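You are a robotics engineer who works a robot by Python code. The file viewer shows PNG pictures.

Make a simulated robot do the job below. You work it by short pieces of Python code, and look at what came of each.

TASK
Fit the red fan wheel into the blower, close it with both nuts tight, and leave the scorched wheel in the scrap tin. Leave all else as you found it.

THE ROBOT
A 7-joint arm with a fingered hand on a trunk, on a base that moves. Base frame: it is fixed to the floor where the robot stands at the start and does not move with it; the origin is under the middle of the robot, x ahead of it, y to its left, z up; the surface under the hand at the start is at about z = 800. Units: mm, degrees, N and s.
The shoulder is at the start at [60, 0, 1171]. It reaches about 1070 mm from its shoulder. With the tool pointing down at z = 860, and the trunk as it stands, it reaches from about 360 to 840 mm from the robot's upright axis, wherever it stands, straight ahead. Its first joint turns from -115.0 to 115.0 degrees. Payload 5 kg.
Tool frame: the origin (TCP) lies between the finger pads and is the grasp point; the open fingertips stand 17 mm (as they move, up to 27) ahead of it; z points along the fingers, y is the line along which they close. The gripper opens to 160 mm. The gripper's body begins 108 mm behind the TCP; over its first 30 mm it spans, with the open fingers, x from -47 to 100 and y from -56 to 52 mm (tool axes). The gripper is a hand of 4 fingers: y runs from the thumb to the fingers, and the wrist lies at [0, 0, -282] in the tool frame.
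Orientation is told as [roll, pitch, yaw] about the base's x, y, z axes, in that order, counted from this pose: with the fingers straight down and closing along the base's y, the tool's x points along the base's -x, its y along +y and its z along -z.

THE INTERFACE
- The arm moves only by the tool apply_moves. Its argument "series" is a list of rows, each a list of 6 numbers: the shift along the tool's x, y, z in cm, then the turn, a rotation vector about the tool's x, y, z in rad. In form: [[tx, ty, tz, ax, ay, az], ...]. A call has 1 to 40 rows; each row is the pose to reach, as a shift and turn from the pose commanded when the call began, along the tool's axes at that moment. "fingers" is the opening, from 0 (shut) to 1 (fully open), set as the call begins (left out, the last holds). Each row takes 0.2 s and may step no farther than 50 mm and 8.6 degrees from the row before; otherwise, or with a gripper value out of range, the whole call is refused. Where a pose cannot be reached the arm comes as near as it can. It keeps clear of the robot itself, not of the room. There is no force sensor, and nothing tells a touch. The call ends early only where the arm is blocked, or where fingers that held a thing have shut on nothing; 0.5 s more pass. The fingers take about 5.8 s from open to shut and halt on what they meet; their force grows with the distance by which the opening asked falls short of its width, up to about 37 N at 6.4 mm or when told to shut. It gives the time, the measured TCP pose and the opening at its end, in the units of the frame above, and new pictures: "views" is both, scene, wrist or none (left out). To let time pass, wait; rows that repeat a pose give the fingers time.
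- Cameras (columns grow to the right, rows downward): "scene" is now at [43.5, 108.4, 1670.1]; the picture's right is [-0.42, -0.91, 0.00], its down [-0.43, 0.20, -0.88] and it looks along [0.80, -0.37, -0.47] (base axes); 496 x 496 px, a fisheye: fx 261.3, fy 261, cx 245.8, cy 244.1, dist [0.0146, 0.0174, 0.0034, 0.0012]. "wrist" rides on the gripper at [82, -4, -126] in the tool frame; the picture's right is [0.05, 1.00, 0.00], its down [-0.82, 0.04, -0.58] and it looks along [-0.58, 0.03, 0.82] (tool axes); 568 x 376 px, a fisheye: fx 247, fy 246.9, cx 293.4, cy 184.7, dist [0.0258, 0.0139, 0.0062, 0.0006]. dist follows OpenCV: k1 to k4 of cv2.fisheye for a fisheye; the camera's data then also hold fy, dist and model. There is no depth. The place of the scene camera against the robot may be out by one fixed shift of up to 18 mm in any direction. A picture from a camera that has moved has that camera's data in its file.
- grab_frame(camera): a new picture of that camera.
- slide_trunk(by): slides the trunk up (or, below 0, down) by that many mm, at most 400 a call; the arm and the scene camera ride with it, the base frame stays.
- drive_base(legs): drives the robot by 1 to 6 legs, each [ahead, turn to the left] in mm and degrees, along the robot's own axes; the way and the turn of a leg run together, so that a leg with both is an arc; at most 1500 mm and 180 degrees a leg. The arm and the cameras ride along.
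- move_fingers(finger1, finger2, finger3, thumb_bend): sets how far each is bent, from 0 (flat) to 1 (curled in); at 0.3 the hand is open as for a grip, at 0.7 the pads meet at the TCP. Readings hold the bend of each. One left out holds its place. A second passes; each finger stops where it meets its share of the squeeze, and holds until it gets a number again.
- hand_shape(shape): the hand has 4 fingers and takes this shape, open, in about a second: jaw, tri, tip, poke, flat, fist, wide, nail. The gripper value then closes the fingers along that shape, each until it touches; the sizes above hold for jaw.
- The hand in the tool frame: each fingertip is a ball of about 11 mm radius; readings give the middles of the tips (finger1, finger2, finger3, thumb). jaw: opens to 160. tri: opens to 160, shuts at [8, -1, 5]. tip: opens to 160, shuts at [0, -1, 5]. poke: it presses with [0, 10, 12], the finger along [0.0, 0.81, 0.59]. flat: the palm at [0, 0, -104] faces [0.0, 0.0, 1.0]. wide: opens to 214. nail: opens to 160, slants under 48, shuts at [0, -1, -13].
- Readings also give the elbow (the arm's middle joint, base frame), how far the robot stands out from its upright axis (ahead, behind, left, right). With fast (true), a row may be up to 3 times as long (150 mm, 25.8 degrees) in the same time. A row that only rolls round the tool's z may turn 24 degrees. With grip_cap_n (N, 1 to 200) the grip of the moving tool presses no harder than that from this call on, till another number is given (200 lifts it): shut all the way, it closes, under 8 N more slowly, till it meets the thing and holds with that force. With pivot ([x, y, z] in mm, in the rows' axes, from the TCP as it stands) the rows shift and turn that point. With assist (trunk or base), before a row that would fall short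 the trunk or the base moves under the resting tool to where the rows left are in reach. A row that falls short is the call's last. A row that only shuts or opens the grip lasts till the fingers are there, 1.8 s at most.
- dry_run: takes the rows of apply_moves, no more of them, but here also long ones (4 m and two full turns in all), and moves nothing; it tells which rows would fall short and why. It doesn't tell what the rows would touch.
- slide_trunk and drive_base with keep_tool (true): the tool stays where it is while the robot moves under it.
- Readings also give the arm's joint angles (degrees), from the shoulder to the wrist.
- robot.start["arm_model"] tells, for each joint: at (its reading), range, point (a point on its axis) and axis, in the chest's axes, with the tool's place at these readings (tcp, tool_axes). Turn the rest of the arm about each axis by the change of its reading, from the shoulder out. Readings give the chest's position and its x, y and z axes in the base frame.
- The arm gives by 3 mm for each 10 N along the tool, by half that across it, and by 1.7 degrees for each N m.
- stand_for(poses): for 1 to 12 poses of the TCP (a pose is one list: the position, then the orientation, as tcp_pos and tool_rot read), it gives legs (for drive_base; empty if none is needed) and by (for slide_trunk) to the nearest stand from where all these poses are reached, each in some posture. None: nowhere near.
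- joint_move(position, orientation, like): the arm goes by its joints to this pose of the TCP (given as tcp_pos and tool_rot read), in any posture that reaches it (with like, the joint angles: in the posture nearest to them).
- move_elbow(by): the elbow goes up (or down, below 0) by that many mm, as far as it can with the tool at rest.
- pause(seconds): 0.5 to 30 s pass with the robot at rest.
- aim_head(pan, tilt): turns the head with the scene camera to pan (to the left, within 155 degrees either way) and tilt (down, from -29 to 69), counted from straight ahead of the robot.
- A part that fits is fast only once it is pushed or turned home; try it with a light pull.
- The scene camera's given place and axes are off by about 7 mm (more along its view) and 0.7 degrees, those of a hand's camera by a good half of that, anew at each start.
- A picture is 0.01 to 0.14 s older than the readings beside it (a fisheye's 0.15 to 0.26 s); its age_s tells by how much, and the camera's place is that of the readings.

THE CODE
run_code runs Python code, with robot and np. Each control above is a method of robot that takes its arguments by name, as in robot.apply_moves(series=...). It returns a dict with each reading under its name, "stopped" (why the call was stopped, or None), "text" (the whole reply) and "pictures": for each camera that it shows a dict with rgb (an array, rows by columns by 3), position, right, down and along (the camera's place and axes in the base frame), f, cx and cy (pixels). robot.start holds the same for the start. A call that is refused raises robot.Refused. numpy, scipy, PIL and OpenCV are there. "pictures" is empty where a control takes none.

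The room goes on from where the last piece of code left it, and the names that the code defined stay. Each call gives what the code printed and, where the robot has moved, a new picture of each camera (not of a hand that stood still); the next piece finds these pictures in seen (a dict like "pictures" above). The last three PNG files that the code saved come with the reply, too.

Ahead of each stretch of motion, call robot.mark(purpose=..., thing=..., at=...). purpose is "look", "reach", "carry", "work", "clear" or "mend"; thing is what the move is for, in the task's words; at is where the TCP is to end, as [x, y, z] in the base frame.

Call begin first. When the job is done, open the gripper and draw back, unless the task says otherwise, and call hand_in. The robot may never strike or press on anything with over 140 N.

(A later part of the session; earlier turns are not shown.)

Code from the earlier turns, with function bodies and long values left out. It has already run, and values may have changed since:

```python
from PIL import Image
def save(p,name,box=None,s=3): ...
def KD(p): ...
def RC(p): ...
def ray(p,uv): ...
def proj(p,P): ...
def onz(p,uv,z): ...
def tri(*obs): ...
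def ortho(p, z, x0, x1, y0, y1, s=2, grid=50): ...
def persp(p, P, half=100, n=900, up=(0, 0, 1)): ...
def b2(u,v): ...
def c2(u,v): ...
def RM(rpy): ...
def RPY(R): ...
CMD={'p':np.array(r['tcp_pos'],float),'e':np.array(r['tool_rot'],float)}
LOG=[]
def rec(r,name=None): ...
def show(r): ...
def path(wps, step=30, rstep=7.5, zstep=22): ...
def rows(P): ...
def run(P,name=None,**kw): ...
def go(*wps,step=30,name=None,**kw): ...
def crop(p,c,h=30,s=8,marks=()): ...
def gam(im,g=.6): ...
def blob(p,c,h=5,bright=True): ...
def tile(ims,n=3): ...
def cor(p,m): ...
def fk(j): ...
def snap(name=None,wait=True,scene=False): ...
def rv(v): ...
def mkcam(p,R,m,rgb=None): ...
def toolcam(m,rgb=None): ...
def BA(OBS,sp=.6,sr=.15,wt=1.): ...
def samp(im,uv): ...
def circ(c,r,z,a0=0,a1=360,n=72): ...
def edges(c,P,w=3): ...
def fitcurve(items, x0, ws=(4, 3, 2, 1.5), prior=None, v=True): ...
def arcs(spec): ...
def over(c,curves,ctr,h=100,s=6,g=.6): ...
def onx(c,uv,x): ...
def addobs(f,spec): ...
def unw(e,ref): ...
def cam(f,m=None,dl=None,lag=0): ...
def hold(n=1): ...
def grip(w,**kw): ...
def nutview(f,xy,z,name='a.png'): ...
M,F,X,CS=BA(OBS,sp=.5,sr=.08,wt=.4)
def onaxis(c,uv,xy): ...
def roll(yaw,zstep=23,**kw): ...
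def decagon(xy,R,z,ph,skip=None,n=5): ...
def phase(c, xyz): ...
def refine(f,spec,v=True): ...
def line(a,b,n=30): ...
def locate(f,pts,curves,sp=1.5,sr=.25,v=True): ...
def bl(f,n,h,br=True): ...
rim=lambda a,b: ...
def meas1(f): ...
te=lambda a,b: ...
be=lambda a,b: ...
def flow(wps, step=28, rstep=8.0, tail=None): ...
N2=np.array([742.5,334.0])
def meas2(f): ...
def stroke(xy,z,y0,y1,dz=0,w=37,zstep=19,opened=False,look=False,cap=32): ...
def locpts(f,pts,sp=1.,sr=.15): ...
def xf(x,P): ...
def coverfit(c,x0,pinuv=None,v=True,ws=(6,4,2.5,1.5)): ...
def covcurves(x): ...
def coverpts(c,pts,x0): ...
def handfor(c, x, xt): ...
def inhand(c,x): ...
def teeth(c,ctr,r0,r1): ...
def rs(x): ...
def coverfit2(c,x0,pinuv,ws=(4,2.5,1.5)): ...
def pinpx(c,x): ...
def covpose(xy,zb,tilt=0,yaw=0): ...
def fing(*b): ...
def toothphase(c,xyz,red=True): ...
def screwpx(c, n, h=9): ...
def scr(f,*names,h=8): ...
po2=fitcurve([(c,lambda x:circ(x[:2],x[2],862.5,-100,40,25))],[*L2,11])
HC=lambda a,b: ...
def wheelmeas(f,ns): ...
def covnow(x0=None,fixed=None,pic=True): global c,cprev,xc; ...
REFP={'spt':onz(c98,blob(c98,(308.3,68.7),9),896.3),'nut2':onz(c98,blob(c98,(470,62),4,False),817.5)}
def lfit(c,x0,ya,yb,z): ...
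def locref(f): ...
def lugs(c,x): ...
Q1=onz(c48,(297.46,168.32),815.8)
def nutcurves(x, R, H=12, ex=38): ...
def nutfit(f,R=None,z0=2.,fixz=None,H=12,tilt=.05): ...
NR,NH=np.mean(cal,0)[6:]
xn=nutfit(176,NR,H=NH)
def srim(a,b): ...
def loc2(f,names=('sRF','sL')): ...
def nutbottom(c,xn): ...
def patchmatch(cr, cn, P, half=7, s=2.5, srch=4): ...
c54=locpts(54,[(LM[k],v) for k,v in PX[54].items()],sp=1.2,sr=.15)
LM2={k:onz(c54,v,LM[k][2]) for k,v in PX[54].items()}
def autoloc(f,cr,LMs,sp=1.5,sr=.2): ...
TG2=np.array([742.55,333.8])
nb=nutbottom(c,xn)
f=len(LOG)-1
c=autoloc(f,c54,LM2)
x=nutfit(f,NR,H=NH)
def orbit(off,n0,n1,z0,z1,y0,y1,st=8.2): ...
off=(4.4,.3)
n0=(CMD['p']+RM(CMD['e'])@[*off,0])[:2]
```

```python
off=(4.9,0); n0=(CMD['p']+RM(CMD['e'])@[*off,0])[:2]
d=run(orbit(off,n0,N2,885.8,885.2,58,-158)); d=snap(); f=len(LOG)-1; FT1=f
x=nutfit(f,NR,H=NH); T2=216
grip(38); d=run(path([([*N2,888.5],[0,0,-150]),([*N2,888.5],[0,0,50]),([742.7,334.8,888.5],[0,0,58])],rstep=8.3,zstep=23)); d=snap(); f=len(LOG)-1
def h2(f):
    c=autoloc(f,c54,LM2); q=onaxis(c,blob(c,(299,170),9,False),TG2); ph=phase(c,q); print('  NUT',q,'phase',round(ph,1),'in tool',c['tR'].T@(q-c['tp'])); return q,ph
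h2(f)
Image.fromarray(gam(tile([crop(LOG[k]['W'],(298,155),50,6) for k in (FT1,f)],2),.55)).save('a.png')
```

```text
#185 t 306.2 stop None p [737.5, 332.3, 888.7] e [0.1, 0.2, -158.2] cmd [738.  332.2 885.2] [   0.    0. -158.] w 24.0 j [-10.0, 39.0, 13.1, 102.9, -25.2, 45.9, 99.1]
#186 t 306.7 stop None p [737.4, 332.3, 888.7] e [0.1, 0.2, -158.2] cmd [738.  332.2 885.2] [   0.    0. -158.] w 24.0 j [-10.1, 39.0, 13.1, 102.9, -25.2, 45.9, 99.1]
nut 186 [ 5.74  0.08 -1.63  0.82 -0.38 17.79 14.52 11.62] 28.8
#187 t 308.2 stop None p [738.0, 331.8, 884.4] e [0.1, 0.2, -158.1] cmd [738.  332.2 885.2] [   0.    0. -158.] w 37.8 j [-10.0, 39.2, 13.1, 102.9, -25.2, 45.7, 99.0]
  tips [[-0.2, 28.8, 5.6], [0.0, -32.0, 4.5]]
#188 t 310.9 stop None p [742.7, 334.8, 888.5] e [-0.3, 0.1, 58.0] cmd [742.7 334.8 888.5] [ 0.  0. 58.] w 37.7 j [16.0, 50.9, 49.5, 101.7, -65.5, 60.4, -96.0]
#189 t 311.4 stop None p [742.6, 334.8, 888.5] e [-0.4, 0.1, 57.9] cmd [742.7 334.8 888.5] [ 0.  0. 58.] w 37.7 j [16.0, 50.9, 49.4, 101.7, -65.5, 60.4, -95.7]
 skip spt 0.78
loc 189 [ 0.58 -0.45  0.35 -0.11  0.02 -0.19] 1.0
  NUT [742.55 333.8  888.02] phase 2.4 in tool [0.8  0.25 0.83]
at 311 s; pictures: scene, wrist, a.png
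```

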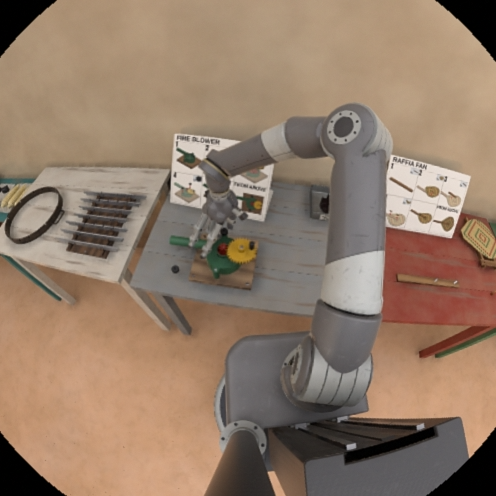

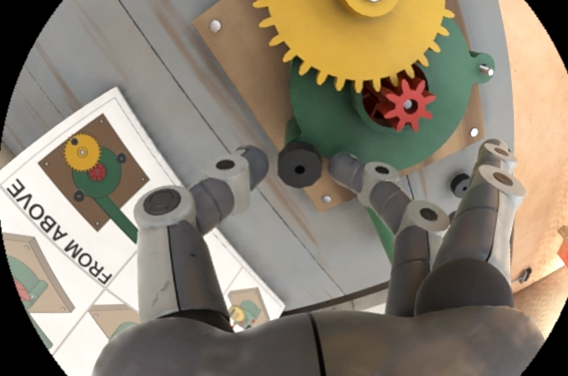

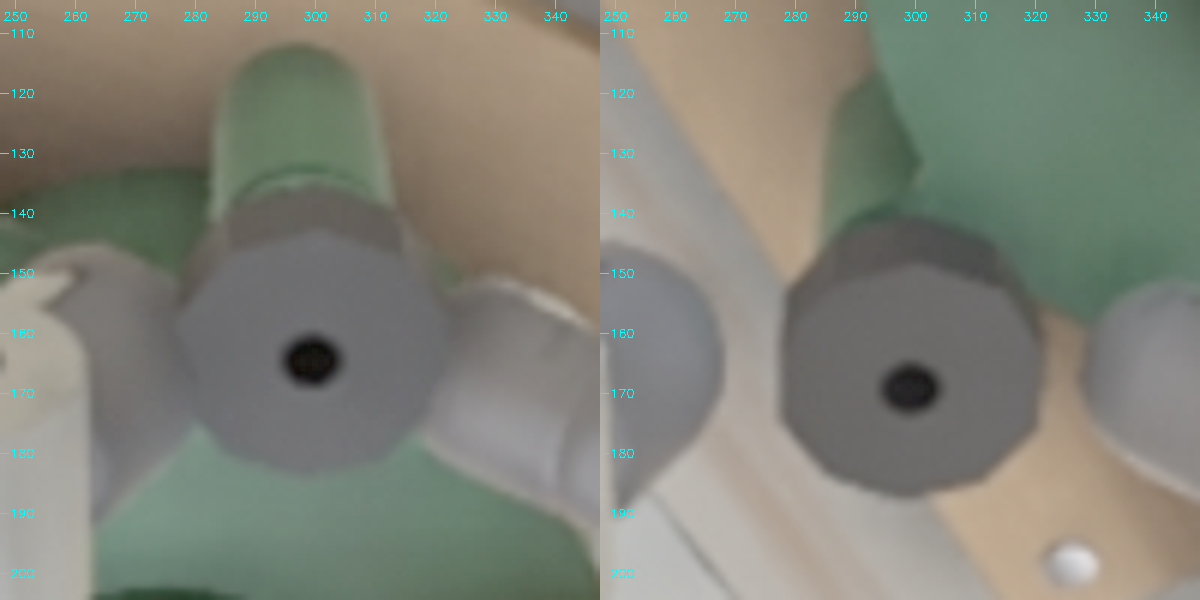

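```python
N2a=np.array([742.6,334.5])
def tighten(xy0,xy1,z,y0,y1,cap=32,back=True,zstep=19):
    d=grip(0,grip_cap_n=cap); assert 20<d['w']<30
    d=run(path([([*xy1,z-.6],[0,0,y0-8]),([*xy1,z-.6],[0,0,y1])],rstep=8.3,zstep=zstep),views='wrist'); assert not d['r']['stopped']
    if back:
        grip(38); d=run(path([(CMD['p'],[0,0,y0-8]),([*xy0,z-.6],[0,0,y0])],rstep=8.3,zstep=23)); assert not d['r']['stopped']
        return snap()
zn=888.0
for i in range(5):
    d=tighten(N2a,N2,max(zn+.5,886.3),58,-160); q,ph=h2(len(LOG)-1); drop=zn-q[2]; zn=q[2]; print('DROP',round(drop,2))
    if drop<.15: break
```

```text
#190 t 313.0 stop None p [741.4, 334.6, 888.7] e [-0.2, 0.1, 57.8] cmd [742.7 334.8 888.5] [ 0.  0. 58.] w 24.9 j [16.0, 51.0, 49.4, 101.6, -65.5, 60.4, -95.7]
  tips [[0.0, 22.0, 6.5], [0.0, -23.9, 3.9]]
#191 t 316.1 stop None p [740.8, 334.7, 888.1] e [0.2, 0.0, -160.4] cmd [742.5 334.  887.9] [   0.    0. -160.] w 23.8 j [-10.2, 39.5, 13.0, 101.8, -25.3, 46.7, 101.0]
#192 t 317.6 stop None p [741.4, 333.4, 888.7] e [0.2, 0.0, -160.2] cmd [742.5 334.  887.9] [   0.    0. -160.] w 37.8 j [-10.0, 39.4, 13.1, 101.8, -25.4, 46.9, 100.6]
  tips [[-0.1, 28.7, 5.6], [0.3, -31.7, 4.3]]
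#193 t 320.3 stop None p [743.4, 333.1, 888.3] e [-0.1, 0.0, 58.2] cmd [742.6 334.5 887.9] [ 0.  0. 58.] w 37.4 j [16.3, 51.1, 49.5, 101.7, -65.5, 60.2, -96.1]
#194 t 320.8 stop None p [743.5, 333.1, 888.4] e [-0.1, 0.1, 57.9] cmd [742.6 334.5 887.9] [ 0.  0. 58.] w 37.4 j [16.2, 51.1, 49.4, 101.7, -65.5, 60.2, -95.8]
 skip spt 0.74
loc 194 [ 0.03  0.25 -0.8  -0.18  0.02 -0.13] 0.9
  NUT [742.61 333.77 887.44] phase 5.8 in tool [0.14 1.01 0.15]
DROP 0.56
#195 t 323.1 stop None p [743.6, 333.0, 887.1] e [0.0, 0.1, 57.8] cmd [742.6 334.5 887.9] [ 0.  0. 58.] w 24.2 j [16.3, 51.2, 49.4, 101.6, -65.4, 60.3, -96.0]
  tips [[0.1, 22.1, 6.3], [-0.1, -21.9, 3.3]]
#196 t 326.1 stop None p [742.9, 334.7, 886.8] e [-0.1, -0.2, -160.3] cmd [742.5 334.  887.3] [   0.    0. -160.] w 23.9 j [-10.2, 39.7, 12.8, 101.5, -24.5, 46.9, 99.9]
#197 t 328.2 stop None p [743.4, 333.5, 889.3] e [0.0, -0.2, -160.2] cmd [742.5 334.  887.3] [   0.    0. -160.] w 39.0 j [-10.1, 39.6, 12.8, 101.5, -24.6, 47.1, 99.7]
  tips [[-0.5, 28.7, 5.9], [-0.5, -32.3, 3.5]]
#198 t 330.9 stop None p [742.2, 333.1, 887.6] e [0.0, 0.0, 58.2] cmd [742.6 334.5 887.3] [ 0.  0. 58.] w 39.0 j [16.4, 51.2, 49.7, 101.7, -65.7, 60.5, -96.2]
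#199 t 331.4 stop None p [742.2, 333.2, 887.3] e [-0.2, 0.2, 57.8] cmd [742.6 334.5 887.3] [ 0.  0. 58.] w 39.0 j [16.4, 51.2, 49.7, 101.7, -65.7, 60.5, -95.9]
 skip spt 0.64
loc 199 [ 1.26 -0.2   0.12 -0.04  0.02  0.02] 0.6
  NUT [742.46 333.84 886.85] phase 9.7 in tool [-0.18  1.3   0.57]
DROP 0.59
#200 t 333.1 stop None p [743.6, 332.8, 885.6] e [-0.1, 0.2, 57.8] cmd [742.6 334.5 887.3] [ 0.  0. 58.] w 24.8 j [16.4, 51.3, 49.6, 101.7, -65.7, 60.5, -95.9]
  tips [[-0.6, 21.9, 6.8], [0.1, -22.9, 2.6]]
#201 t 336.3 stop None p [743.1, 333.7, 885.1] e [0.3, 0.1, -160.2] cmd [742.5 334.  886.7] [   0.    0. -160.] w 24.0 j [-10.2, 39.7, 13.0, 101.8, -25.6, 46.4, 101.2]
#202 t 337.8 stop None p [742.6, 332.6, 887.7] e [0.2, 0.1, -160.1] cmd [742.5 334.  886.7] [   0.    0. -160.] w 39.3 j [-9.9, 39.6, 13.1, 101.9, -25.6, 46.4, 100.9]
  tips [[0.3, 29.0, 6.1], [0.0, -31.7, 3.7]]
#203 t 340.4 stop None p [742.0, 333.2, 886.9] e [-0.1, -0.1, 58.4] cmd [742.6 334.5 886.7] [ 0.  0. 58.] w 39.4 j [16.7, 51.7, 50.1, 101.5, -66.3, 60.7, -96.2]
#204 t 340.9 stop None p [741.7, 333.1, 887.0] e [0.1, 0.0, 57.9] cmd [742.6 334.5 886.7] [ 0.  0. 58.] w 39.4 j [16.6, 51.7, 50.1, 101.5, -66.2, 60.7, -95.9]
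 skip spt 0.78
loc 204 [ 2.11  0.99  0.   -0.17 -0.03 -0.01] 1.5
  NUT [742.57 333.79 886.21] phase 9.3 in tool [0.91 0.89 0.8 ]
DROP 0.64
#205 t 342.4 stop None p [742.0, 333.5, 885.7] e [0.2, 0.0, 57.9] cmd [742.6 334.5 886.7] [ 0.  0. 58.] w 25.1 j [16.6, 51.8, 50.1, 101.5, -66.2, 60.6, -95.8]
  tips [[-0.7, 22.2, 4.4], [0.1, -23.0, 3.2]]
#206 t 345.5 stop None p [741.8, 334.2, 886.2] e [0.1, 0.2, -160.6] cmd [742.5 334.  886.1] [   0.    0. -160.] w 24.5 j [-8.9, 39.8, 14.5, 102.0, -26.6, 46.3, 102.2]
#207 t 347.0 stop None p [742.9, 331.9, 885.2] e [0.0, 0.2, -160.2] cmd [742.5 334.  886.1] [   0.    0. -160.] w 40.0 j [-8.8, 39.8, 14.5, 101.9, -26.8, 46.4, 101.8]
  tips [[-0.4, 29.0, 6.1], [-0.6, -31.1, 3.4]]
#208 t 349.6 stop None p [744.0, 334.1, 885.6] e [-0.2, -0.1, 58.2] cmd [742.6 334.5 886.1] [ 0.  0. 58.] w 40.0 j [17.0, 52.0, 50.7, 101.6, -67.2, 61.0, -95.5]
#209 t 350.1 stop None p [743.9, 333.9, 885.7] e [-0.1, -0.1, 57.8] cmd [742.6 334.5 886.1] [ 0.  0. 58.] w 40.0 j [17.0, 52.0, 50.6, 101.6, -67.2, 61.0, -95.1]
 skip spt 0.8
loc 209 [ 0.47  0.15  0.52 -0.19 -0.02 -0.09] 0.8
  NUT [742.56 333.79 885.54] phase 10.9 in tool [1.19 1.39 0.68]
DROP 0.66
#210 t 352.6 stop None p [743.5, 333.8, 885.1] e [0.0, -0.1, 57.8] cmd [742.6 334.5 886.1] [ 0.  0. 58.] w 23.7 j [17.0, 52.0, 50.7, 101.8, -67.1, 60.8, -95.0]
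  tips [[-0.4, 22.0, 6.0], [-0.1, -21.8, 2.8]]
#211 t 355.6 stop None p [741.4, 333.7, 886.8] e [-0.2, -0.1, -160.2] cmd [742.5 334.  885.7] [   0.    0. -160.] w 22.7 j [-8.8, 39.9, 14.6, 101.8, -26.3, 46.7, 101.4]
#212 t 357.9 stop None p [743.3, 333.1, 887.2] e [-0.1, 0.0, -159.8] cmd [742.5 334.  885.7] [   0.    0. -160.] w 38.5 j [-8.7, 39.8, 14.6, 101.6, -26.5, 46.9, 100.8]
  tips [[0.3, 29.0, 6.8], [-0.3, -32.4, 4.7]]
#213 t 360.6 stop None p [743.1, 332.3, 886.0] e [-0.2, -0.1, 58.4] cmd [742.6 334.5 885.7] [ 0.  0. 58.] w 38.5 j [17.3, 52.2, 51.0, 101.9, -67.7, 61.0, -95.3]
#214 t 361.1 stop None p [743.2, 332.3, 886.1] e [-0.2, -0.1, 58.0] cmd [742.6 334.5 885.7] [ 0.  0. 58.] w 38.5 j [17.3, 52.2, 51.0, 101.9, -67.6, 61.0, -95.0]
 skip spt 0.66
loc 214 [ 0.33  0.68 -0.25 -0.18  0.08 -0.1 ] 1.0
  NUT [742.53 333.81 885.02] phase 11.9 in tool [-0.18  1.29  0.83]
DROP 0.52
at 361 s; pictures: scene, wrist
```

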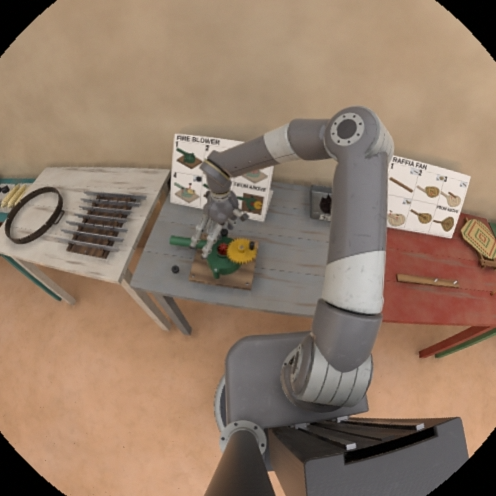

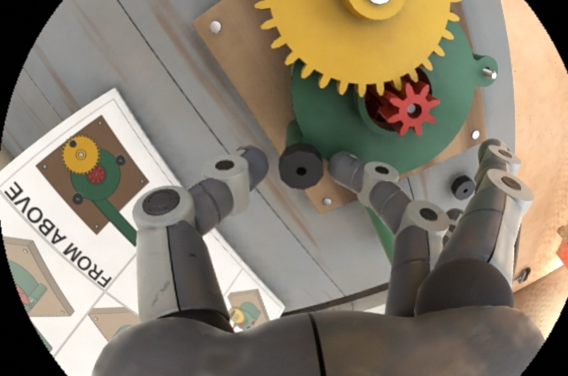

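```python
d=run(path([([742.3,334.7,886.3],[0,0,50]),([742.3,334.7,886.3],[0,0,30])],rstep=8.3,zstep=23))
d=grip(0,grip_cap_n=200)
def nph(d,z=884.6,xy=None):
    f=len(LOG)-1; c=cam(f); tcx=toolcam(M,c['rgb']); uv=blob(c,(299,170),9,False); q=c['tp']+c['tR']@onz(tcx,uv,1.); ph=phase(c,q)
    print('   yaw',d['e'][2],'world phase',round(ph,1),'rel',round((ph-d['e'][2]-90+18)%36-18,1),'px',uv.round(1),'w',d['w'],'tips x',d['tips'][[1,3],0]); return ph
d=run(path([([*N2,885.7],[0,0,22]),([*N2,885.7],[0,0,-105])],rstep=8.3,zstep=19)); d=snap(); nph(d)
for y in (-125,-143,-160):
    d=roll(y,zstep=10); d=snap(); ph=nph(d)
    if abs((ph-d['e'][2]-90+18)%36-18)>9: break
Image.fromarray(gam(crop(d['W'],(299,155),50,8),.55)).save('a.png')
```

```text
#215 t 362.0 stop None p [741.7, 333.7, 886.1] e [-0.3, -0.1, 29.8] cmd [742.3 334.7 886.3] [ 0.  0. 30.] w 38.5 j [14.9, 50.0, 47.4, 101.9, -63.3, 58.8, -68.2]
#216 t 364.0 stop None p [740.4, 333.7, 885.5] e [-0.1, 0.0, 29.9] cmd [742.3 334.7 886.3] [ 0.  0. 30.] w 24.5 j [15.0, 50.1, 47.4, 101.9, -63.2, 58.7, -68.5]
  tips [[-0.6, 21.1, 5.9], [-0.4, -23.4, 3.3]]
#217 t 366.0 stop None p [742.0, 334.7, 885.5] e [-0.2, -0.1, -105.2] cmd [742.5 334.  885.7] [   0.    0. -105.] w 24.3 j [0.0, 42.1, 26.2, 101.6, -38.9, 49.4, 54.4]
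#218 t 366.5 stop None p [742.0, 334.7, 885.5] e [-0.1, -0.1, -105.2] cmd [742.5 334.  885.7] [   0.    0. -105.] w 24.3 j [-0.1, 42.1, 26.2, 101.7, -39.0, 49.3, 54.5]
   yaw -105.2 world phase 28.8 rel 8.0 px [298.8 170.1] w 24.3 tips x [-0.6 -0.4]
#219 t 367.4 stop None p [742.3, 334.6, 885.4] e [0.1, 0.0, -125.1] cmd [742.5 334.  885.7] [   0.    0. -125.] w 24.3 j [-2.6, 41.3, 22.7, 101.7, -35.4, 48.3, 72.3]
#220 t 367.9 stop None p [742.3, 334.6, 885.4] e [0.2, 0.0, -125.1] cmd [742.5 334.  885.7] [   0.    0. -125.] w 24.3 j [-2.7, 41.3, 22.7, 101.8, -35.4, 48.3, 72.5]
   yaw -125.1 world phase 5.8 rel 4.9 px [298.4 170.2] w 24.3 tips x [-0.4 -0.4]
#221 t 368.6 stop None p [742.4, 334.5, 885.3] e [0.2, 0.0, -142.9] cmd [742.5 334.  885.7] [   0.    0. -143.] w 24.3 j [-5.9, 40.5, 18.5, 101.7, -31.0, 47.4, 87.5]
#222 t 369.1 stop None p [742.4, 334.5, 885.3] e [0.2, 0.0, -142.9] cmd [742.5 334.  885.7] [   0.    0. -143.] w 24.3 j [-5.9, 40.5, 18.4, 101.7, -31.1, 47.4, 87.5]
   yaw -142.9 world phase 23.9 rel 4.8 px [298.3 170.3] w 24.3 tips x [-0.4 -0.4]
#223 t 369.8 stop None p [742.2, 334.3, 885.4] e [0.2, 0.1, -160.2] cmd [742.5 334.  885.7] [   0.    0. -160.] w 24.2 j [-8.0, 39.9, 15.8, 101.8, -28.4, 47.0, 102.8]
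#224 t 370.3 stop None p [742.2, 334.3, 885.5] e [0.3, 0.2, -160.0] cmd [742.5 334.  885.7] [   0.    0. -160.] w 24.2 j [-8.0, 40.0, 15.8, 101.8, -28.5, 47.0, 102.8]
   yaw -160.0 world phase 8.9 rel 6.9 px [298.3 170. ] w 24.2 tips x [ 0.5 -0.4]
at 370 s; pictures: scene, wrist, a.png
```

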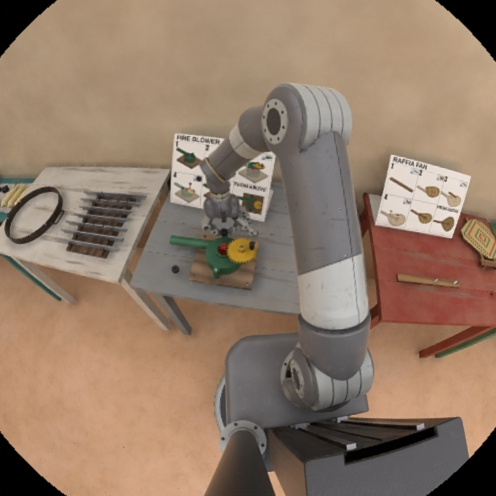

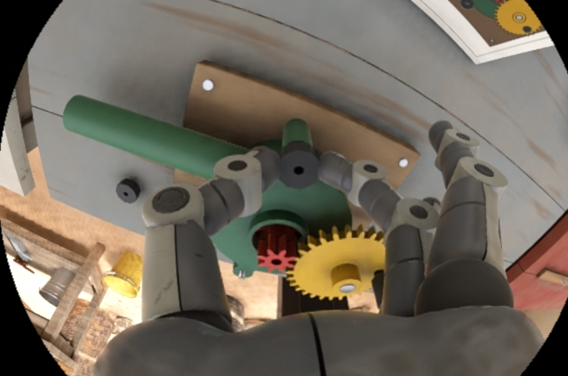

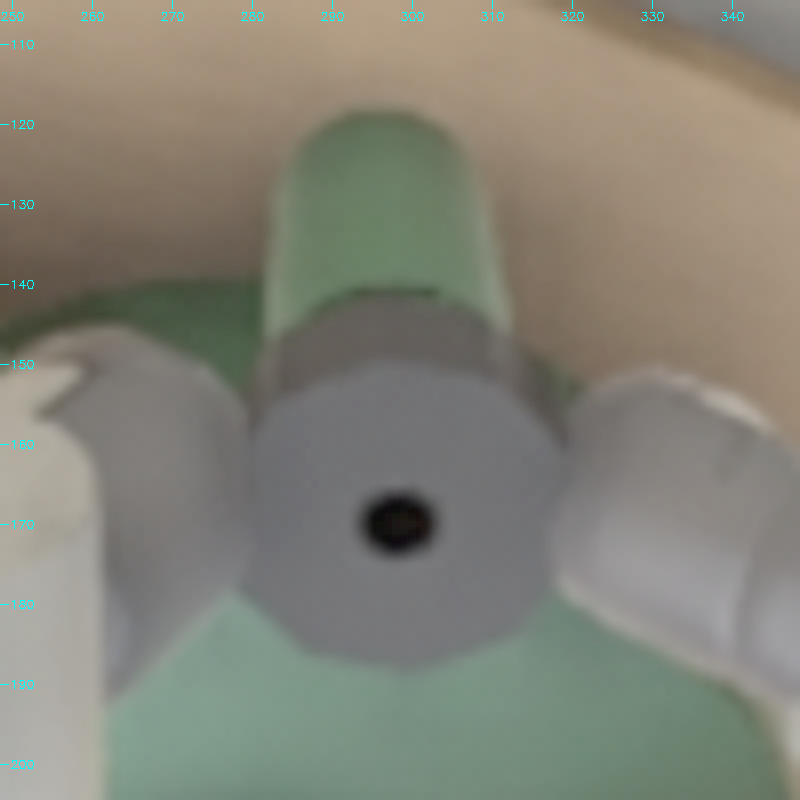

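```python
grip(38); roll(-45); d=snap(); ph0=nph(d); grip(0,grip_cap_n=200)
prev=ph0; y=-45
for k in range(7):
    y-=15; d=roll(y,zstep=8); d=snap(); ph=nph(d); adv=(prev-ph+10)%36-10; prev=ph; print('   ADV',round(adv,1))
    if adv<6: break
Image.fromarray(gam(crop(d['W'],(299,155),50,8),.55)).save('a.png')
```

```text
#225 t 372.5 stop None p [742.1, 332.1, 885.7] e [0.2, 0.0, -160.0] cmd [742.5 334.  885.7] [   0.    0. -160.] w 39.1 j [-7.9, 40.0, 15.8, 101.7, -28.4, 47.1, 102.5]
  tips [[-0.1, 29.0, 6.3], [-0.2, -31.6, 4.2]]
#226 t 374.0 stop None p [742.3, 331.7, 885.6] e [0.0, -0.4, -44.9] cmd [742.5 334.  885.7] [  0.   0. -45.] w 39.1 j [8.7, 45.7, 38.0, 101.9, -52.4, 53.5, 1.7]
#227 t 374.5 stop None p [742.2, 331.6, 885.6] e [0.1, -0.3, -45.3] cmd [742.5 334.  885.7] [  0.   0. -45.] w 39.1 j [8.6, 45.7, 37.9, 101.9, -52.3, 53.5, 2.0]
   yaw -45.3 world phase 10.1 rel 1.4 px [300.3 167.1] w 39.1 tips x [-0.1 -0.2]
#228 t 376.0 stop None p [744.4, 331.2, 884.9] e [0.2, -0.3, -45.3] cmd [742.5 334.  885.7] [  0.   0. -45.] w 24.5 j [8.6, 45.7, 37.8, 101.9, -52.3, 53.3, 2.1]
  tips [[0.1, 20.4, 5.9], [0.5, -22.6, 3.1]]
#229 t 376.8 stop None p [741.8, 331.0, 884.2] e [-0.1, -0.2, -60.2] cmd [742.5 334.  885.7] [  0.   0. -60.] w 24.4 j [6.7, 44.9, 35.1, 101.7, -49.1, 52.5, 15.0]
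#230 t 377.3 stop None p [741.8, 331.0, 884.2] e [-0.1, -0.2, -60.2] cmd [742.5 334.  885.7] [  0.   0. -60.] w 24.4 j [6.7, 44.9, 35.1, 101.7, -49.1, 52.5, 15.0]
   yaw -60.2 world phase 32.6 rel 2.8 px [300.1 166.4] w 24.4 tips x [-0.4  0.5]
   ADV 13.5
#231 t 378.1 stop None p [741.7, 331.5, 885.2] e [-0.1, -0.2, -74.8] cmd [742.5 334.  885.7] [  0.   0. -75.] w 24.4 j [4.5, 43.9, 32.2, 101.7, -45.9, 51.5, 28.0]
#232 t 378.6 stop None p [741.7, 331.5, 885.2] e [-0.1, -0.2, -74.8] cmd [742.5 334.  885.7] [  0.   0. -75.] w 24.4 j [4.5, 43.9, 32.2, 101.7, -45.9, 51.5, 28.0]
   yaw -74.8 world phase 21.3 rel 6.1 px [300.2 166.8] w 24.4 tips x [-0.4  0.5]
   ADV 11.3
#233 t 379.4 stop None p [741.5, 330.1, 883.9] e [0.2, -0.4, -89.8] cmd [742.5 334.  885.7] [  0.   0. -90.] w 24.4 j [2.1, 42.7, 28.9, 102.1, -42.6, 50.0, 41.6]
#234 t 379.9 stop None p [741.5, 330.1, 883.8] e [0.1, -0.4, -89.8] cmd [742.5 334.  885.7] [  0.   0. -90.] w 24.4 j [2.1, 42.7, 29.0, 102.1, -42.6, 50.0, 41.5]
   yaw -89.8 world phase 6.7 rel 6.5 px [300.3 166.1] w 24.4 tips x [-0.4  0.5]
   ADV 14.6
#235 t 380.6 stop None p [740.5, 330.9, 885.8] e [-0.1, -0.3, -104.7] cmd [742.5 334.  885.7] [   0.    0. -105.] w 24.3 j [0.8, 42.3, 27.1, 102.0, -40.1, 49.6, 54.7]
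#236 t 381.1 stop None p [740.5, 330.9, 885.8] e [0.1, -0.3, -104.5] cmd [742.5 334.  885.7] [   0.    0. -105.] w 24.3 j [0.7, 42.3, 27.1, 102.0, -40.2, 49.6, 54.7]
   yaw -104.5 world phase 27.6 rel 6.1 px [300.1 165.8] w 24.3 tips x [-0.4  0.5]
   ADV 15.1
#237 t 381.8 stop None p [740.1, 332.8, 884.8] e [0.0, -0.6, -119.5] cmd [742.5 334.  885.7] [   0.    0. -120.] w 24.5 j [-2.0, 41.6, 23.7, 101.7, -36.7, 49.0, 67.5]
#238 t 382.3 stop None p [740.1, 332.7, 884.9] e [0.0, -0.6, -119.6] cmd [742.5 334.  885.7] [   0.    0. -120.] w 24.5 j [-2.1, 41.6, 23.6, 101.7, -36.7, 49.0, 67.6]
   yaw -119.6 world phase 23.1 rel 16.7 px [299.3 168.2] w 24.5 tips x [-0.4  0.5]
   ADV 4.5
at 382 s; pictures: scene, wrist, a.png
```

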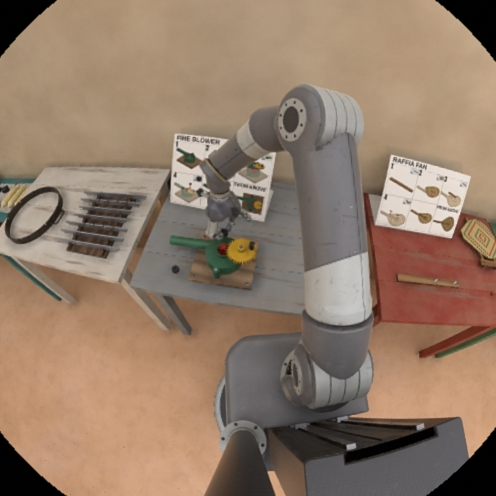

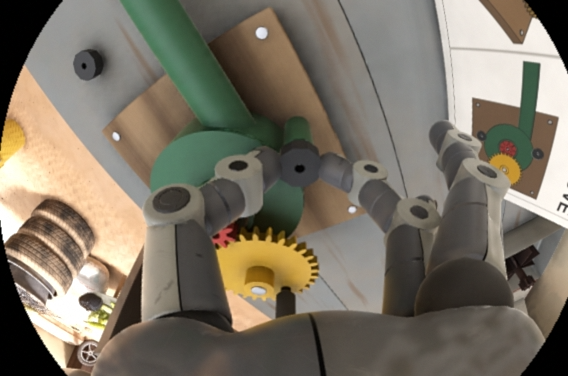

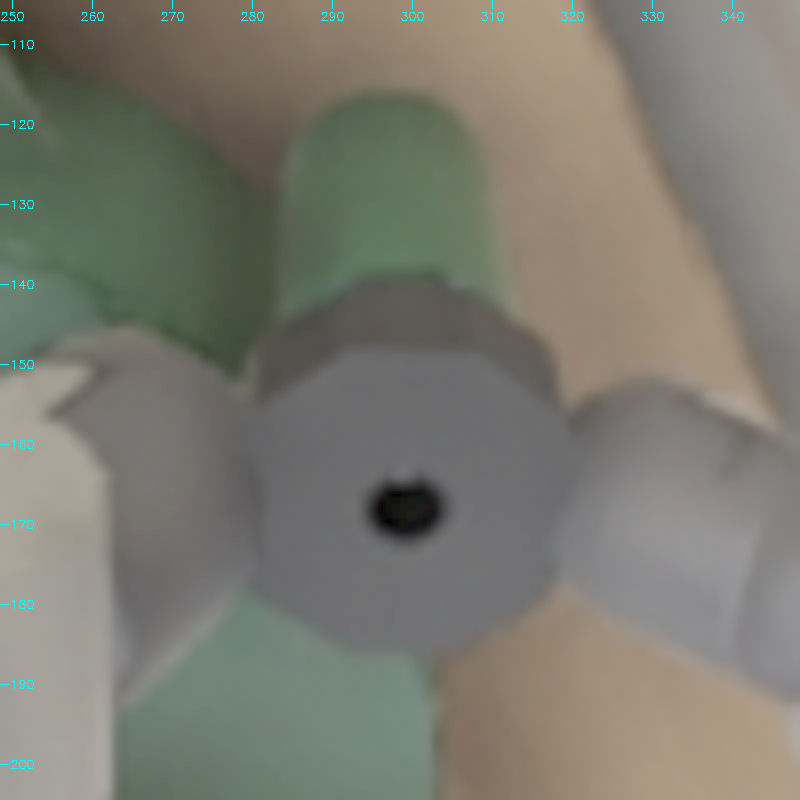

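```python
d=roll(-140,zstep=7); d=snap(); ph=nph(d); print('ADV',(prev-ph+10)%36-10)
for f in (236,238,len(LOG)-1):
    x=nutfit(f,NR,H=NH); print('  world',(LOG[f]['e'][2]+180-x[5])%36)
Image.fromarray(gam(crop(d['W'],(299,155),50,8),.55)).save('a.png')
```

```text
#239 t 383.3 stop None p [739.9, 333.3, 884.7] e [0.1, -0.3, -139.2] cmd [742.5 334.  885.7] [   0.    0. -140.] w 24.5 j [-4.3, 41.0, 20.6, 101.7, -33.3, 48.1, 85.1]
#240 t 383.8 stop None p [740.0, 333.3, 884.8] e [0.2, -0.3, -139.2] cmd [742.5 334.  885.7] [   0.    0. -140.] w 24.5 j [-4.3, 41.0, 20.6, 101.7, -33.3, 48.1, 85.2]
   yaw -139.2 world phase 8.1 rel -14.7 px [299.1 168.7] w 24.5 tips x [-0.4  0.5]
ADV 14.997477957716598
nut 236 [ 3.9   0.58 -0.02  0.81  0.32  7.37 14.52 11.62] 22.6
  world 32.13027801351804
nut 238 [ 1.97  0.12  0.35 -0.36 -0.04 34.96 14.52 11.62] 28.5
  world 25.437048731992462
nut 240 [ 1.8   0.14  0.09  0.13  0.11 -3.39 14.52 11.62] 27.0
  world 8.188108501108026
at 384 s; pictures: scene, wrist, a.png
```

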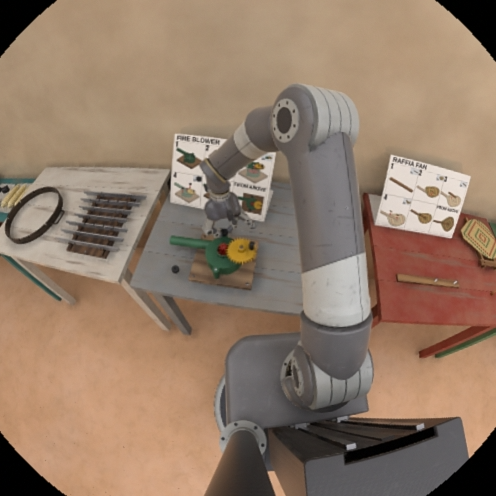

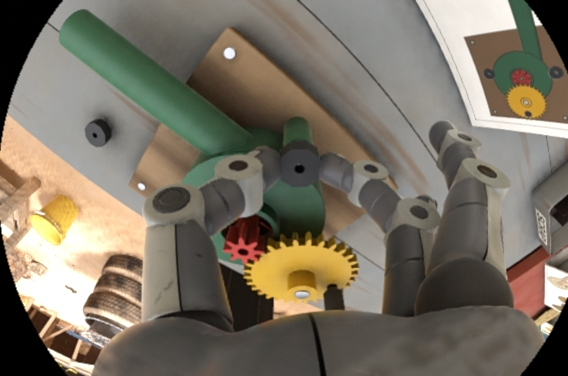

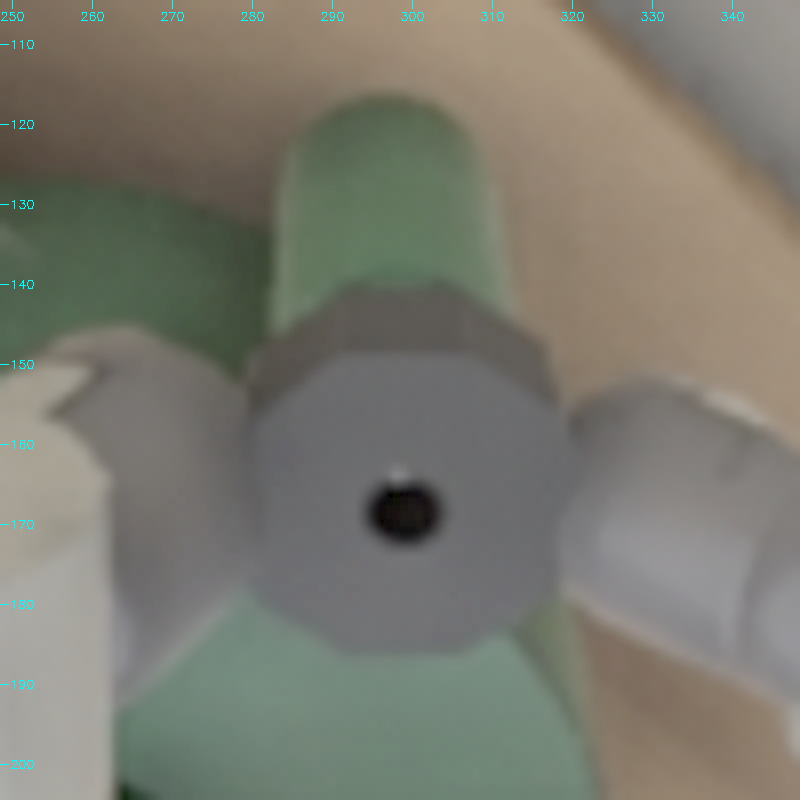

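```python
def bl_lines(f,segs): return [line(a,b,15) for a,b in segs]
def loc3(f,extra=()):
    cv=[line([769.4,345,819],[769.4,425,819],15),line([769.2,255,819],[769.3,320,819],15),line([735,430.2,819],[765,430.1,819],8),circ(po2[:2],11,819,-20,90,15)]
    return locate(f,scr(f,'sLF',h=9)+list(extra),cv,sp=1.5,sr=.2)
f=len(LOG)-1
for k in (50,224,f):
    c0=cam(k); nuv=blob(c0,proj(c0,[601.5,488.5,817.5]),4,False)
    if k==50:
        c=loc3(k); NP1=onz(c,nuv,817.5)
    c=loc3(k,[(NP1,nuv)]); uv=blob(c,proj(c,[*TG2,884.3]),8,False); print(k,onaxis(c,uv,TG2))
Image.fromarray(gam(tile([crop(LOG[k]['W'],(298,145),50,6) for k in (50,f)],2),.55)).save('a.png')
```

```text
locate 50 [ 0.24 -0.22 -1.51  0.03 -0.01  0.09] 9.8 62
locate 50 [ 0.23 -0.22 -1.53  0.03 -0.01  0.09] 9.5 66
50 [742.4  333.98 883.07]
locate 224 [-0.13 -0.81 -1.93  0.04 -0.02  0.13] 11.3 67
224 [742.43 334.04 883.14]
locate 240 [ 1.1  -0.43 -1.47  0.04 -0.09  0.05] 11.2 64
240 [742.4  333.94 883.17]
at 384 s; pictures: a.png
```

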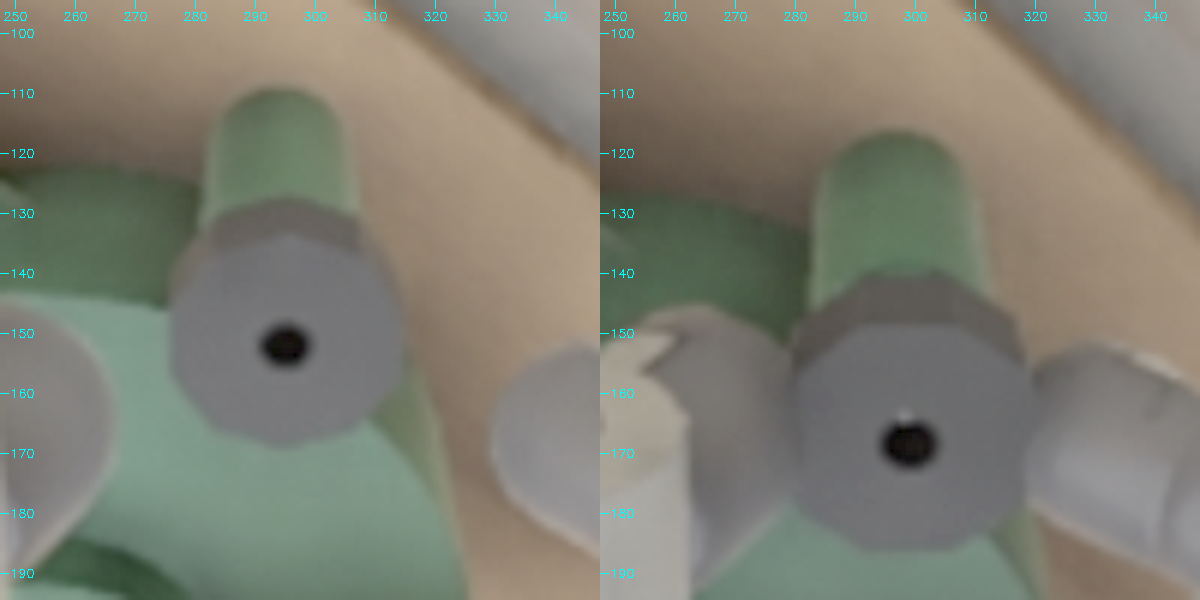

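```python
prev=ph; d=roll(-158,zstep=6); d=snap(); ph=nph(d); print('ADV',(prev-ph+10)%36-10)
f=len(LOG)-1; x=nutfit(f,NR,H=NH); print('  world',(LOG[f]['e'][2]+180-x[5])%36)
Image.fromarray(gam(crop(d['W'],(299,155),50,8),.55)).save('a.png')
```

```text
#241 t 384.6 stop None p [739.5, 332.8, 885.4] e [0.3, 0.0, -156.7] cmd [742.5 334.  885.7] [   0.    0. -158.] w 24.2 j [-7.7, 40.2, 16.3, 101.9, -29.0, 46.9, 100.0]
#242 t 385.1 stop None p [739.5, 332.8, 885.4] e [0.3, 0.0, -156.7] cmd [742.5 334.  885.7] [   0.    0. -158.] w 24.2 j [-7.7, 40.2, 16.3, 101.9, -29.0, 47.0, 100.0]
   yaw -156.7 world phase 32.8 rel -8.5 px [299.  168.8] w 24.2 tips x [-0.4  0.5]
ADV 11.25822796633431
nut 242 [ 1.93 -0.01 -0.28  0.11  0.44 30.07 14.52 11.62] 27.1
  world 29.231034831356133
at 385 s; pictures: scene, wrist, a.png
```

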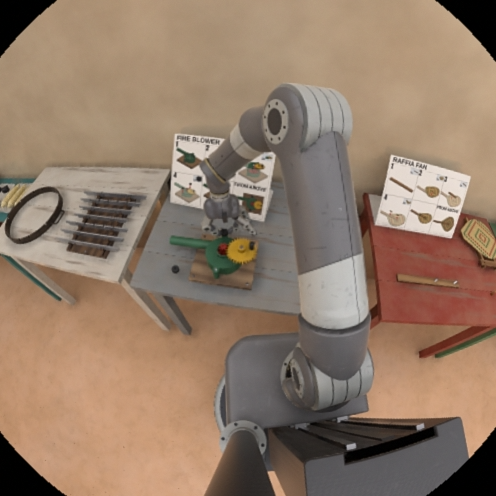

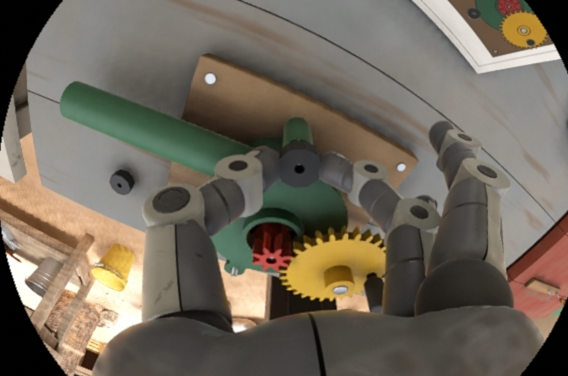

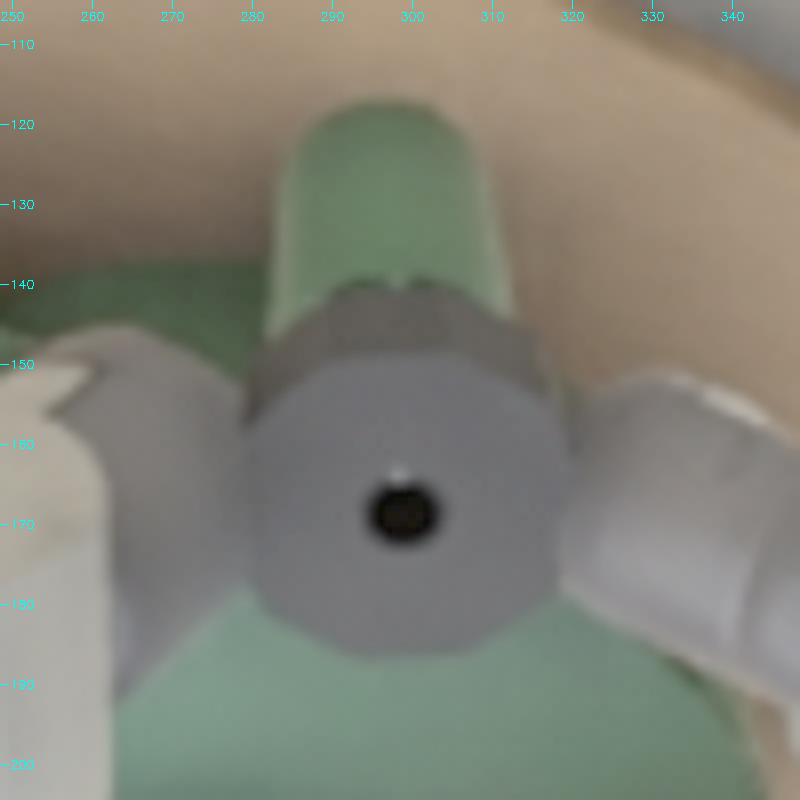

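```python
robot.mark(purpose="clear",thing="far nut",at=[742,336,930])
d=grip(41); d=snap(); nph(d); FN2T=len(LOG)-1
robot.mark(purpose="reach",thing="near nut",at=[602,488.5,817])
P=flow([([*N2,905],[0,0,-150],10),([715,385,935],[0,0,-95]),([620,480,915],[0,0,-15]),([601,489,842],[0,0,25],14)])
print(len(P),robot.dry_run(series=rows(P))['text']); d=run(P); d=snap(); f=len(LOG)-1; print(d['tips'])
c=cam(f); uv=blob(c,proj(c,Q1),8,False); Qn=onz(c,uv,816); print(uv,Qn,phase(c,Qn))
tcx=toolcam(M,c['rgb'])
nutview(f,Qn[:2],816)
```

```text
#243 t 386.6 stop None p [743.5, 332.2, 885.8] e [0.2, 0.0, -157.9] cmd [742.5 334.  885.7] [   0.    0. -158.] w 42.5 j [-7.7, 40.2, 16.1, 101.7, -28.7, 47.1, 100.6]
  tips [[1.0, 31.4, 5.8], [0.6, -33.9, 4.4]]
#244 t 387.1 stop None p [743.4, 332.3, 885.8] e [0.2, 0.0, -157.8] cmd [742.5 334.  885.7] [   0.    0. -158.] w 42.5 j [-7.6, 40.2, 16.1, 101.7, -28.7, 47.1, 100.6]
   yaw -157.8 world phase 30.2 rel -10.0 px [296.  169.5] w 42.5 tips x [1.  0.6]
28 would fall short: row 28 (row 28: the arm would meet the robot's body; short by 2.0 mm and 36.0 degrees; another posture of the arm reaches the last pose; with assist the robot looks for a place from which the rows are in reach)
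fingertips at the last pose, as now bent (base frame): [[521.0, 588.0, 857.0], [588.0, 516.0, 836.0], [576.0, 613.0, 856.0], [616.0, 457.0, 838.0]]
#245 t 393.1 stop None p [601.2, 487.6, 841.8] e [-0.3, 0.3, 25.2] cmd [601. 489. 842.] [ 0.  0. 25.] w 42.5 j [-9.1, 54.7, 44.4, 100.1, -65.5, 55.9, -39.6]
#246 t 393.6 stop None p [601.0, 487.5, 841.7] e [-0.4, 0.2, 25.0] cmd [601. 489. 842.] [ 0.  0. 25.] w 42.5 j [-9.1, 54.7, 44.4, 100.2, -65.5, 55.8, -39.3]
[[ 30.1 124.7 -15.3]
 [  1.   31.4   5.8]
 [-29.4 125.1 -14.4]
 [  0.6 -33.9   4.4]]
[299.15 151.88] [600.63 488.1  816.  ] 5.365493584966542
hole px [299.15 151.88] -> on axis [600.63 488.1  816.  ] in tool [-0.01  0.87 25.69]
at 394 s; pictures: scene, wrist, a.png
```

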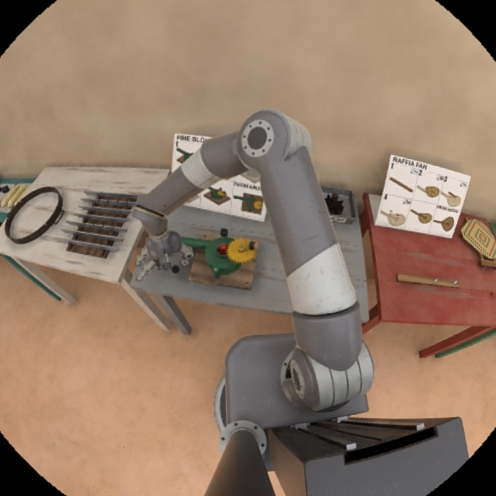

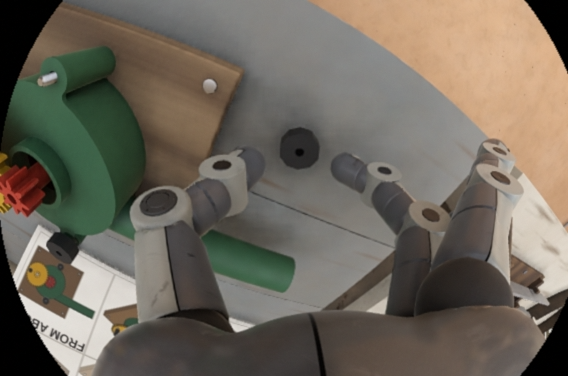

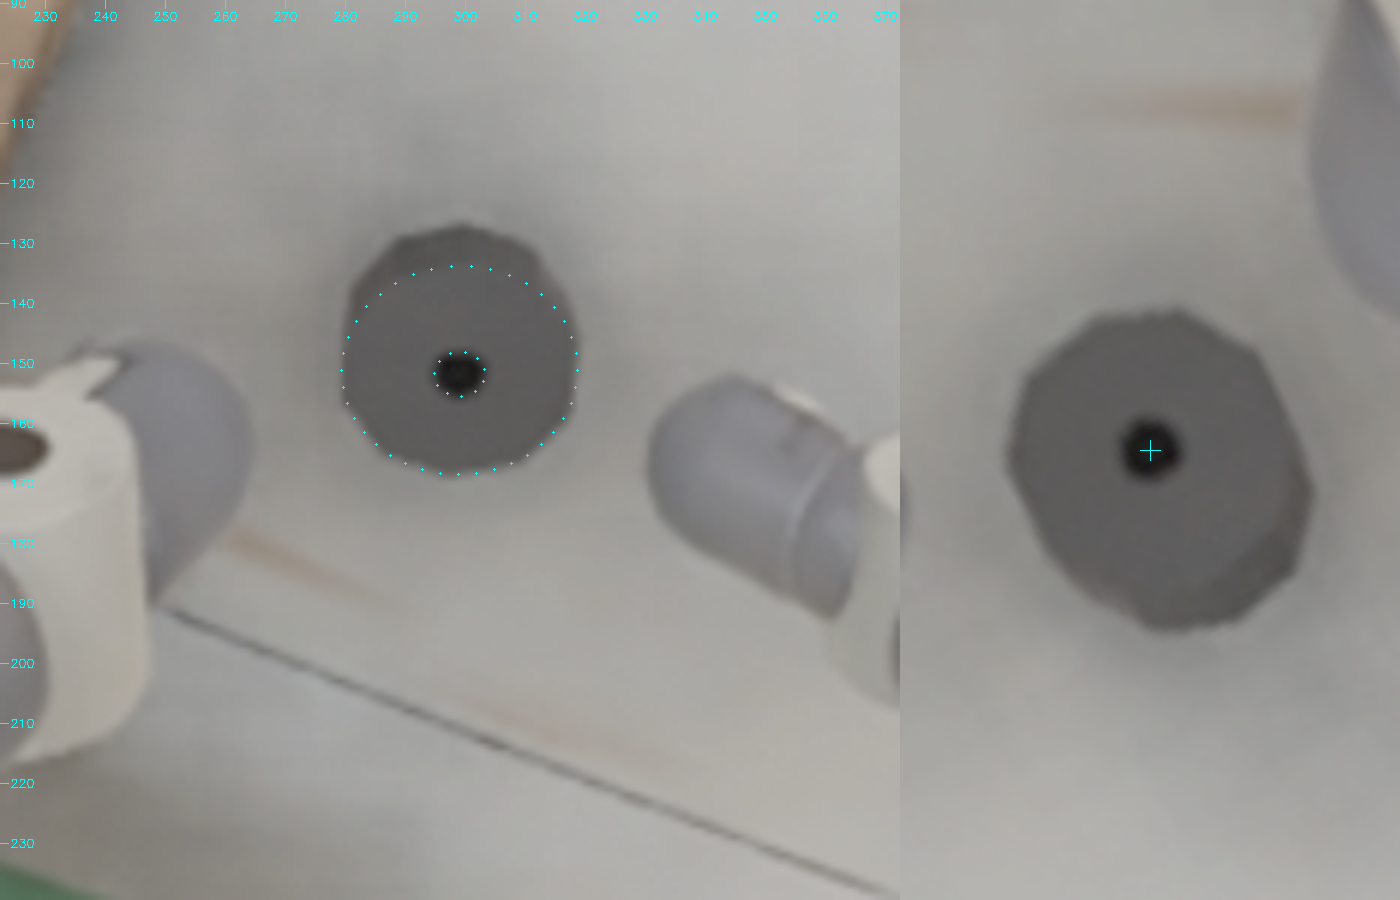

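```python
d=go(([600.6,489.5,825],[0,0,24],9),([600.6,489.5,817.5],[0,0,24],4))
d=grip(0,grip_cap_n=25); d=snap(); FP1=len(LOG)-1; nutfit(FP1,NR,H=NH)
robot.mark(purpose="carry",thing="near nut",at=[596.4,334.2,889])
P=flow([([600.6,489.5,840],[0,0,27],10),([600,475,905],[0,0,60]),([597,385,930],[0,0,110]),([596.4,335,925],[0,0,150])])
print(len(P),robot.dry_run(series=rows(P))['text']); d=run(P); d=snap(); f=len(LOG)-1; FH1=f
xn=nutfit(f,NR,H=NH)
Image.fromarray(gam(tile([crop(LOG[k]['W'],(298,155),40,6) for k in (FP1,f,44)]),.55)).save('a.png')
ims=[]
for k in (22,27,f):
    cc=cam(k); ims+=[crop(cc,proj(cc,P),15,8,[proj(cc,P)]) for P in (X['sR'],X['sLF'],REFP['spt'],[569.5,211.3,819],[510,635,800])]
Image.fromarray(tile(ims,5)).save('b.png')
```

```text
#247 t 394.7 stop None p [600.7, 487.1, 818.1] e [-0.4, 0.3, 24.2] cmd [600.6 489.5 817.5] [ 0.  0. 24.] w 42.6 j [-9.7, 57.2, 43.3, 99.8, -67.4, 54.1, -36.5]
#248 t 396.4 stop None p [600.5, 486.8, 817.6] e [-0.4, 0.3, 24.2] cmd [600.6 489.5 817.5] [ 0.  0. 24.] w 26.8 j [-9.8, 57.2, 43.2, 99.8, -67.5, 54.1, -36.5]
  tips [[0.4, 22.0, 5.1], [-0.2, -23.8, 3.1]]
#249 t 396.9 stop None p [600.3, 487.1, 818.1] e [-0.4, 0.3, 24.2] cmd [600.6 489.5 817.5] [ 0.  0. 24.] w 25.9 j [-9.8, 57.2, 43.3, 99.8, -67.5, 54.1, -36.5]
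nut 249 [-0.73 -0.07  0.06  0.42 -0.07 17.59 14.52 11.62] 16.0
21 every row is in reach
fingertips at the last pose, as now bent (base frame): [[570.0, 227.0, 925.0], [586.0, 315.0, 919.0], [520.0, 261.0, 924.0], [609.0, 355.0, 921.0]]
#250 t 401.6 stop None p [597.6, 333.7, 923.8] e [-0.1, 0.2, 150.1] cmd [596.4 335.  925. ] [  0.   0. 150.] w 24.7 j [25.0, 46.3, 68.2, 123.4, -74.3, 61.9, -166.0]
#251 t 402.1 stop None p [597.5, 333.8, 923.9] e [0.1, 0.1, 150.0] cmd [596.4 335.  925. ] [  0.   0. 150.] w 26.0 j [25.0, 46.3, 68.1, 123.3, -74.3, 61.9, -165.9]
nut 251 [-1.56 -0.1   1.22  1.46 -0.78 19.13 14.52 11.62] 22.1
at 402 s; pictures: scene, wrist, a.png, b.png
```

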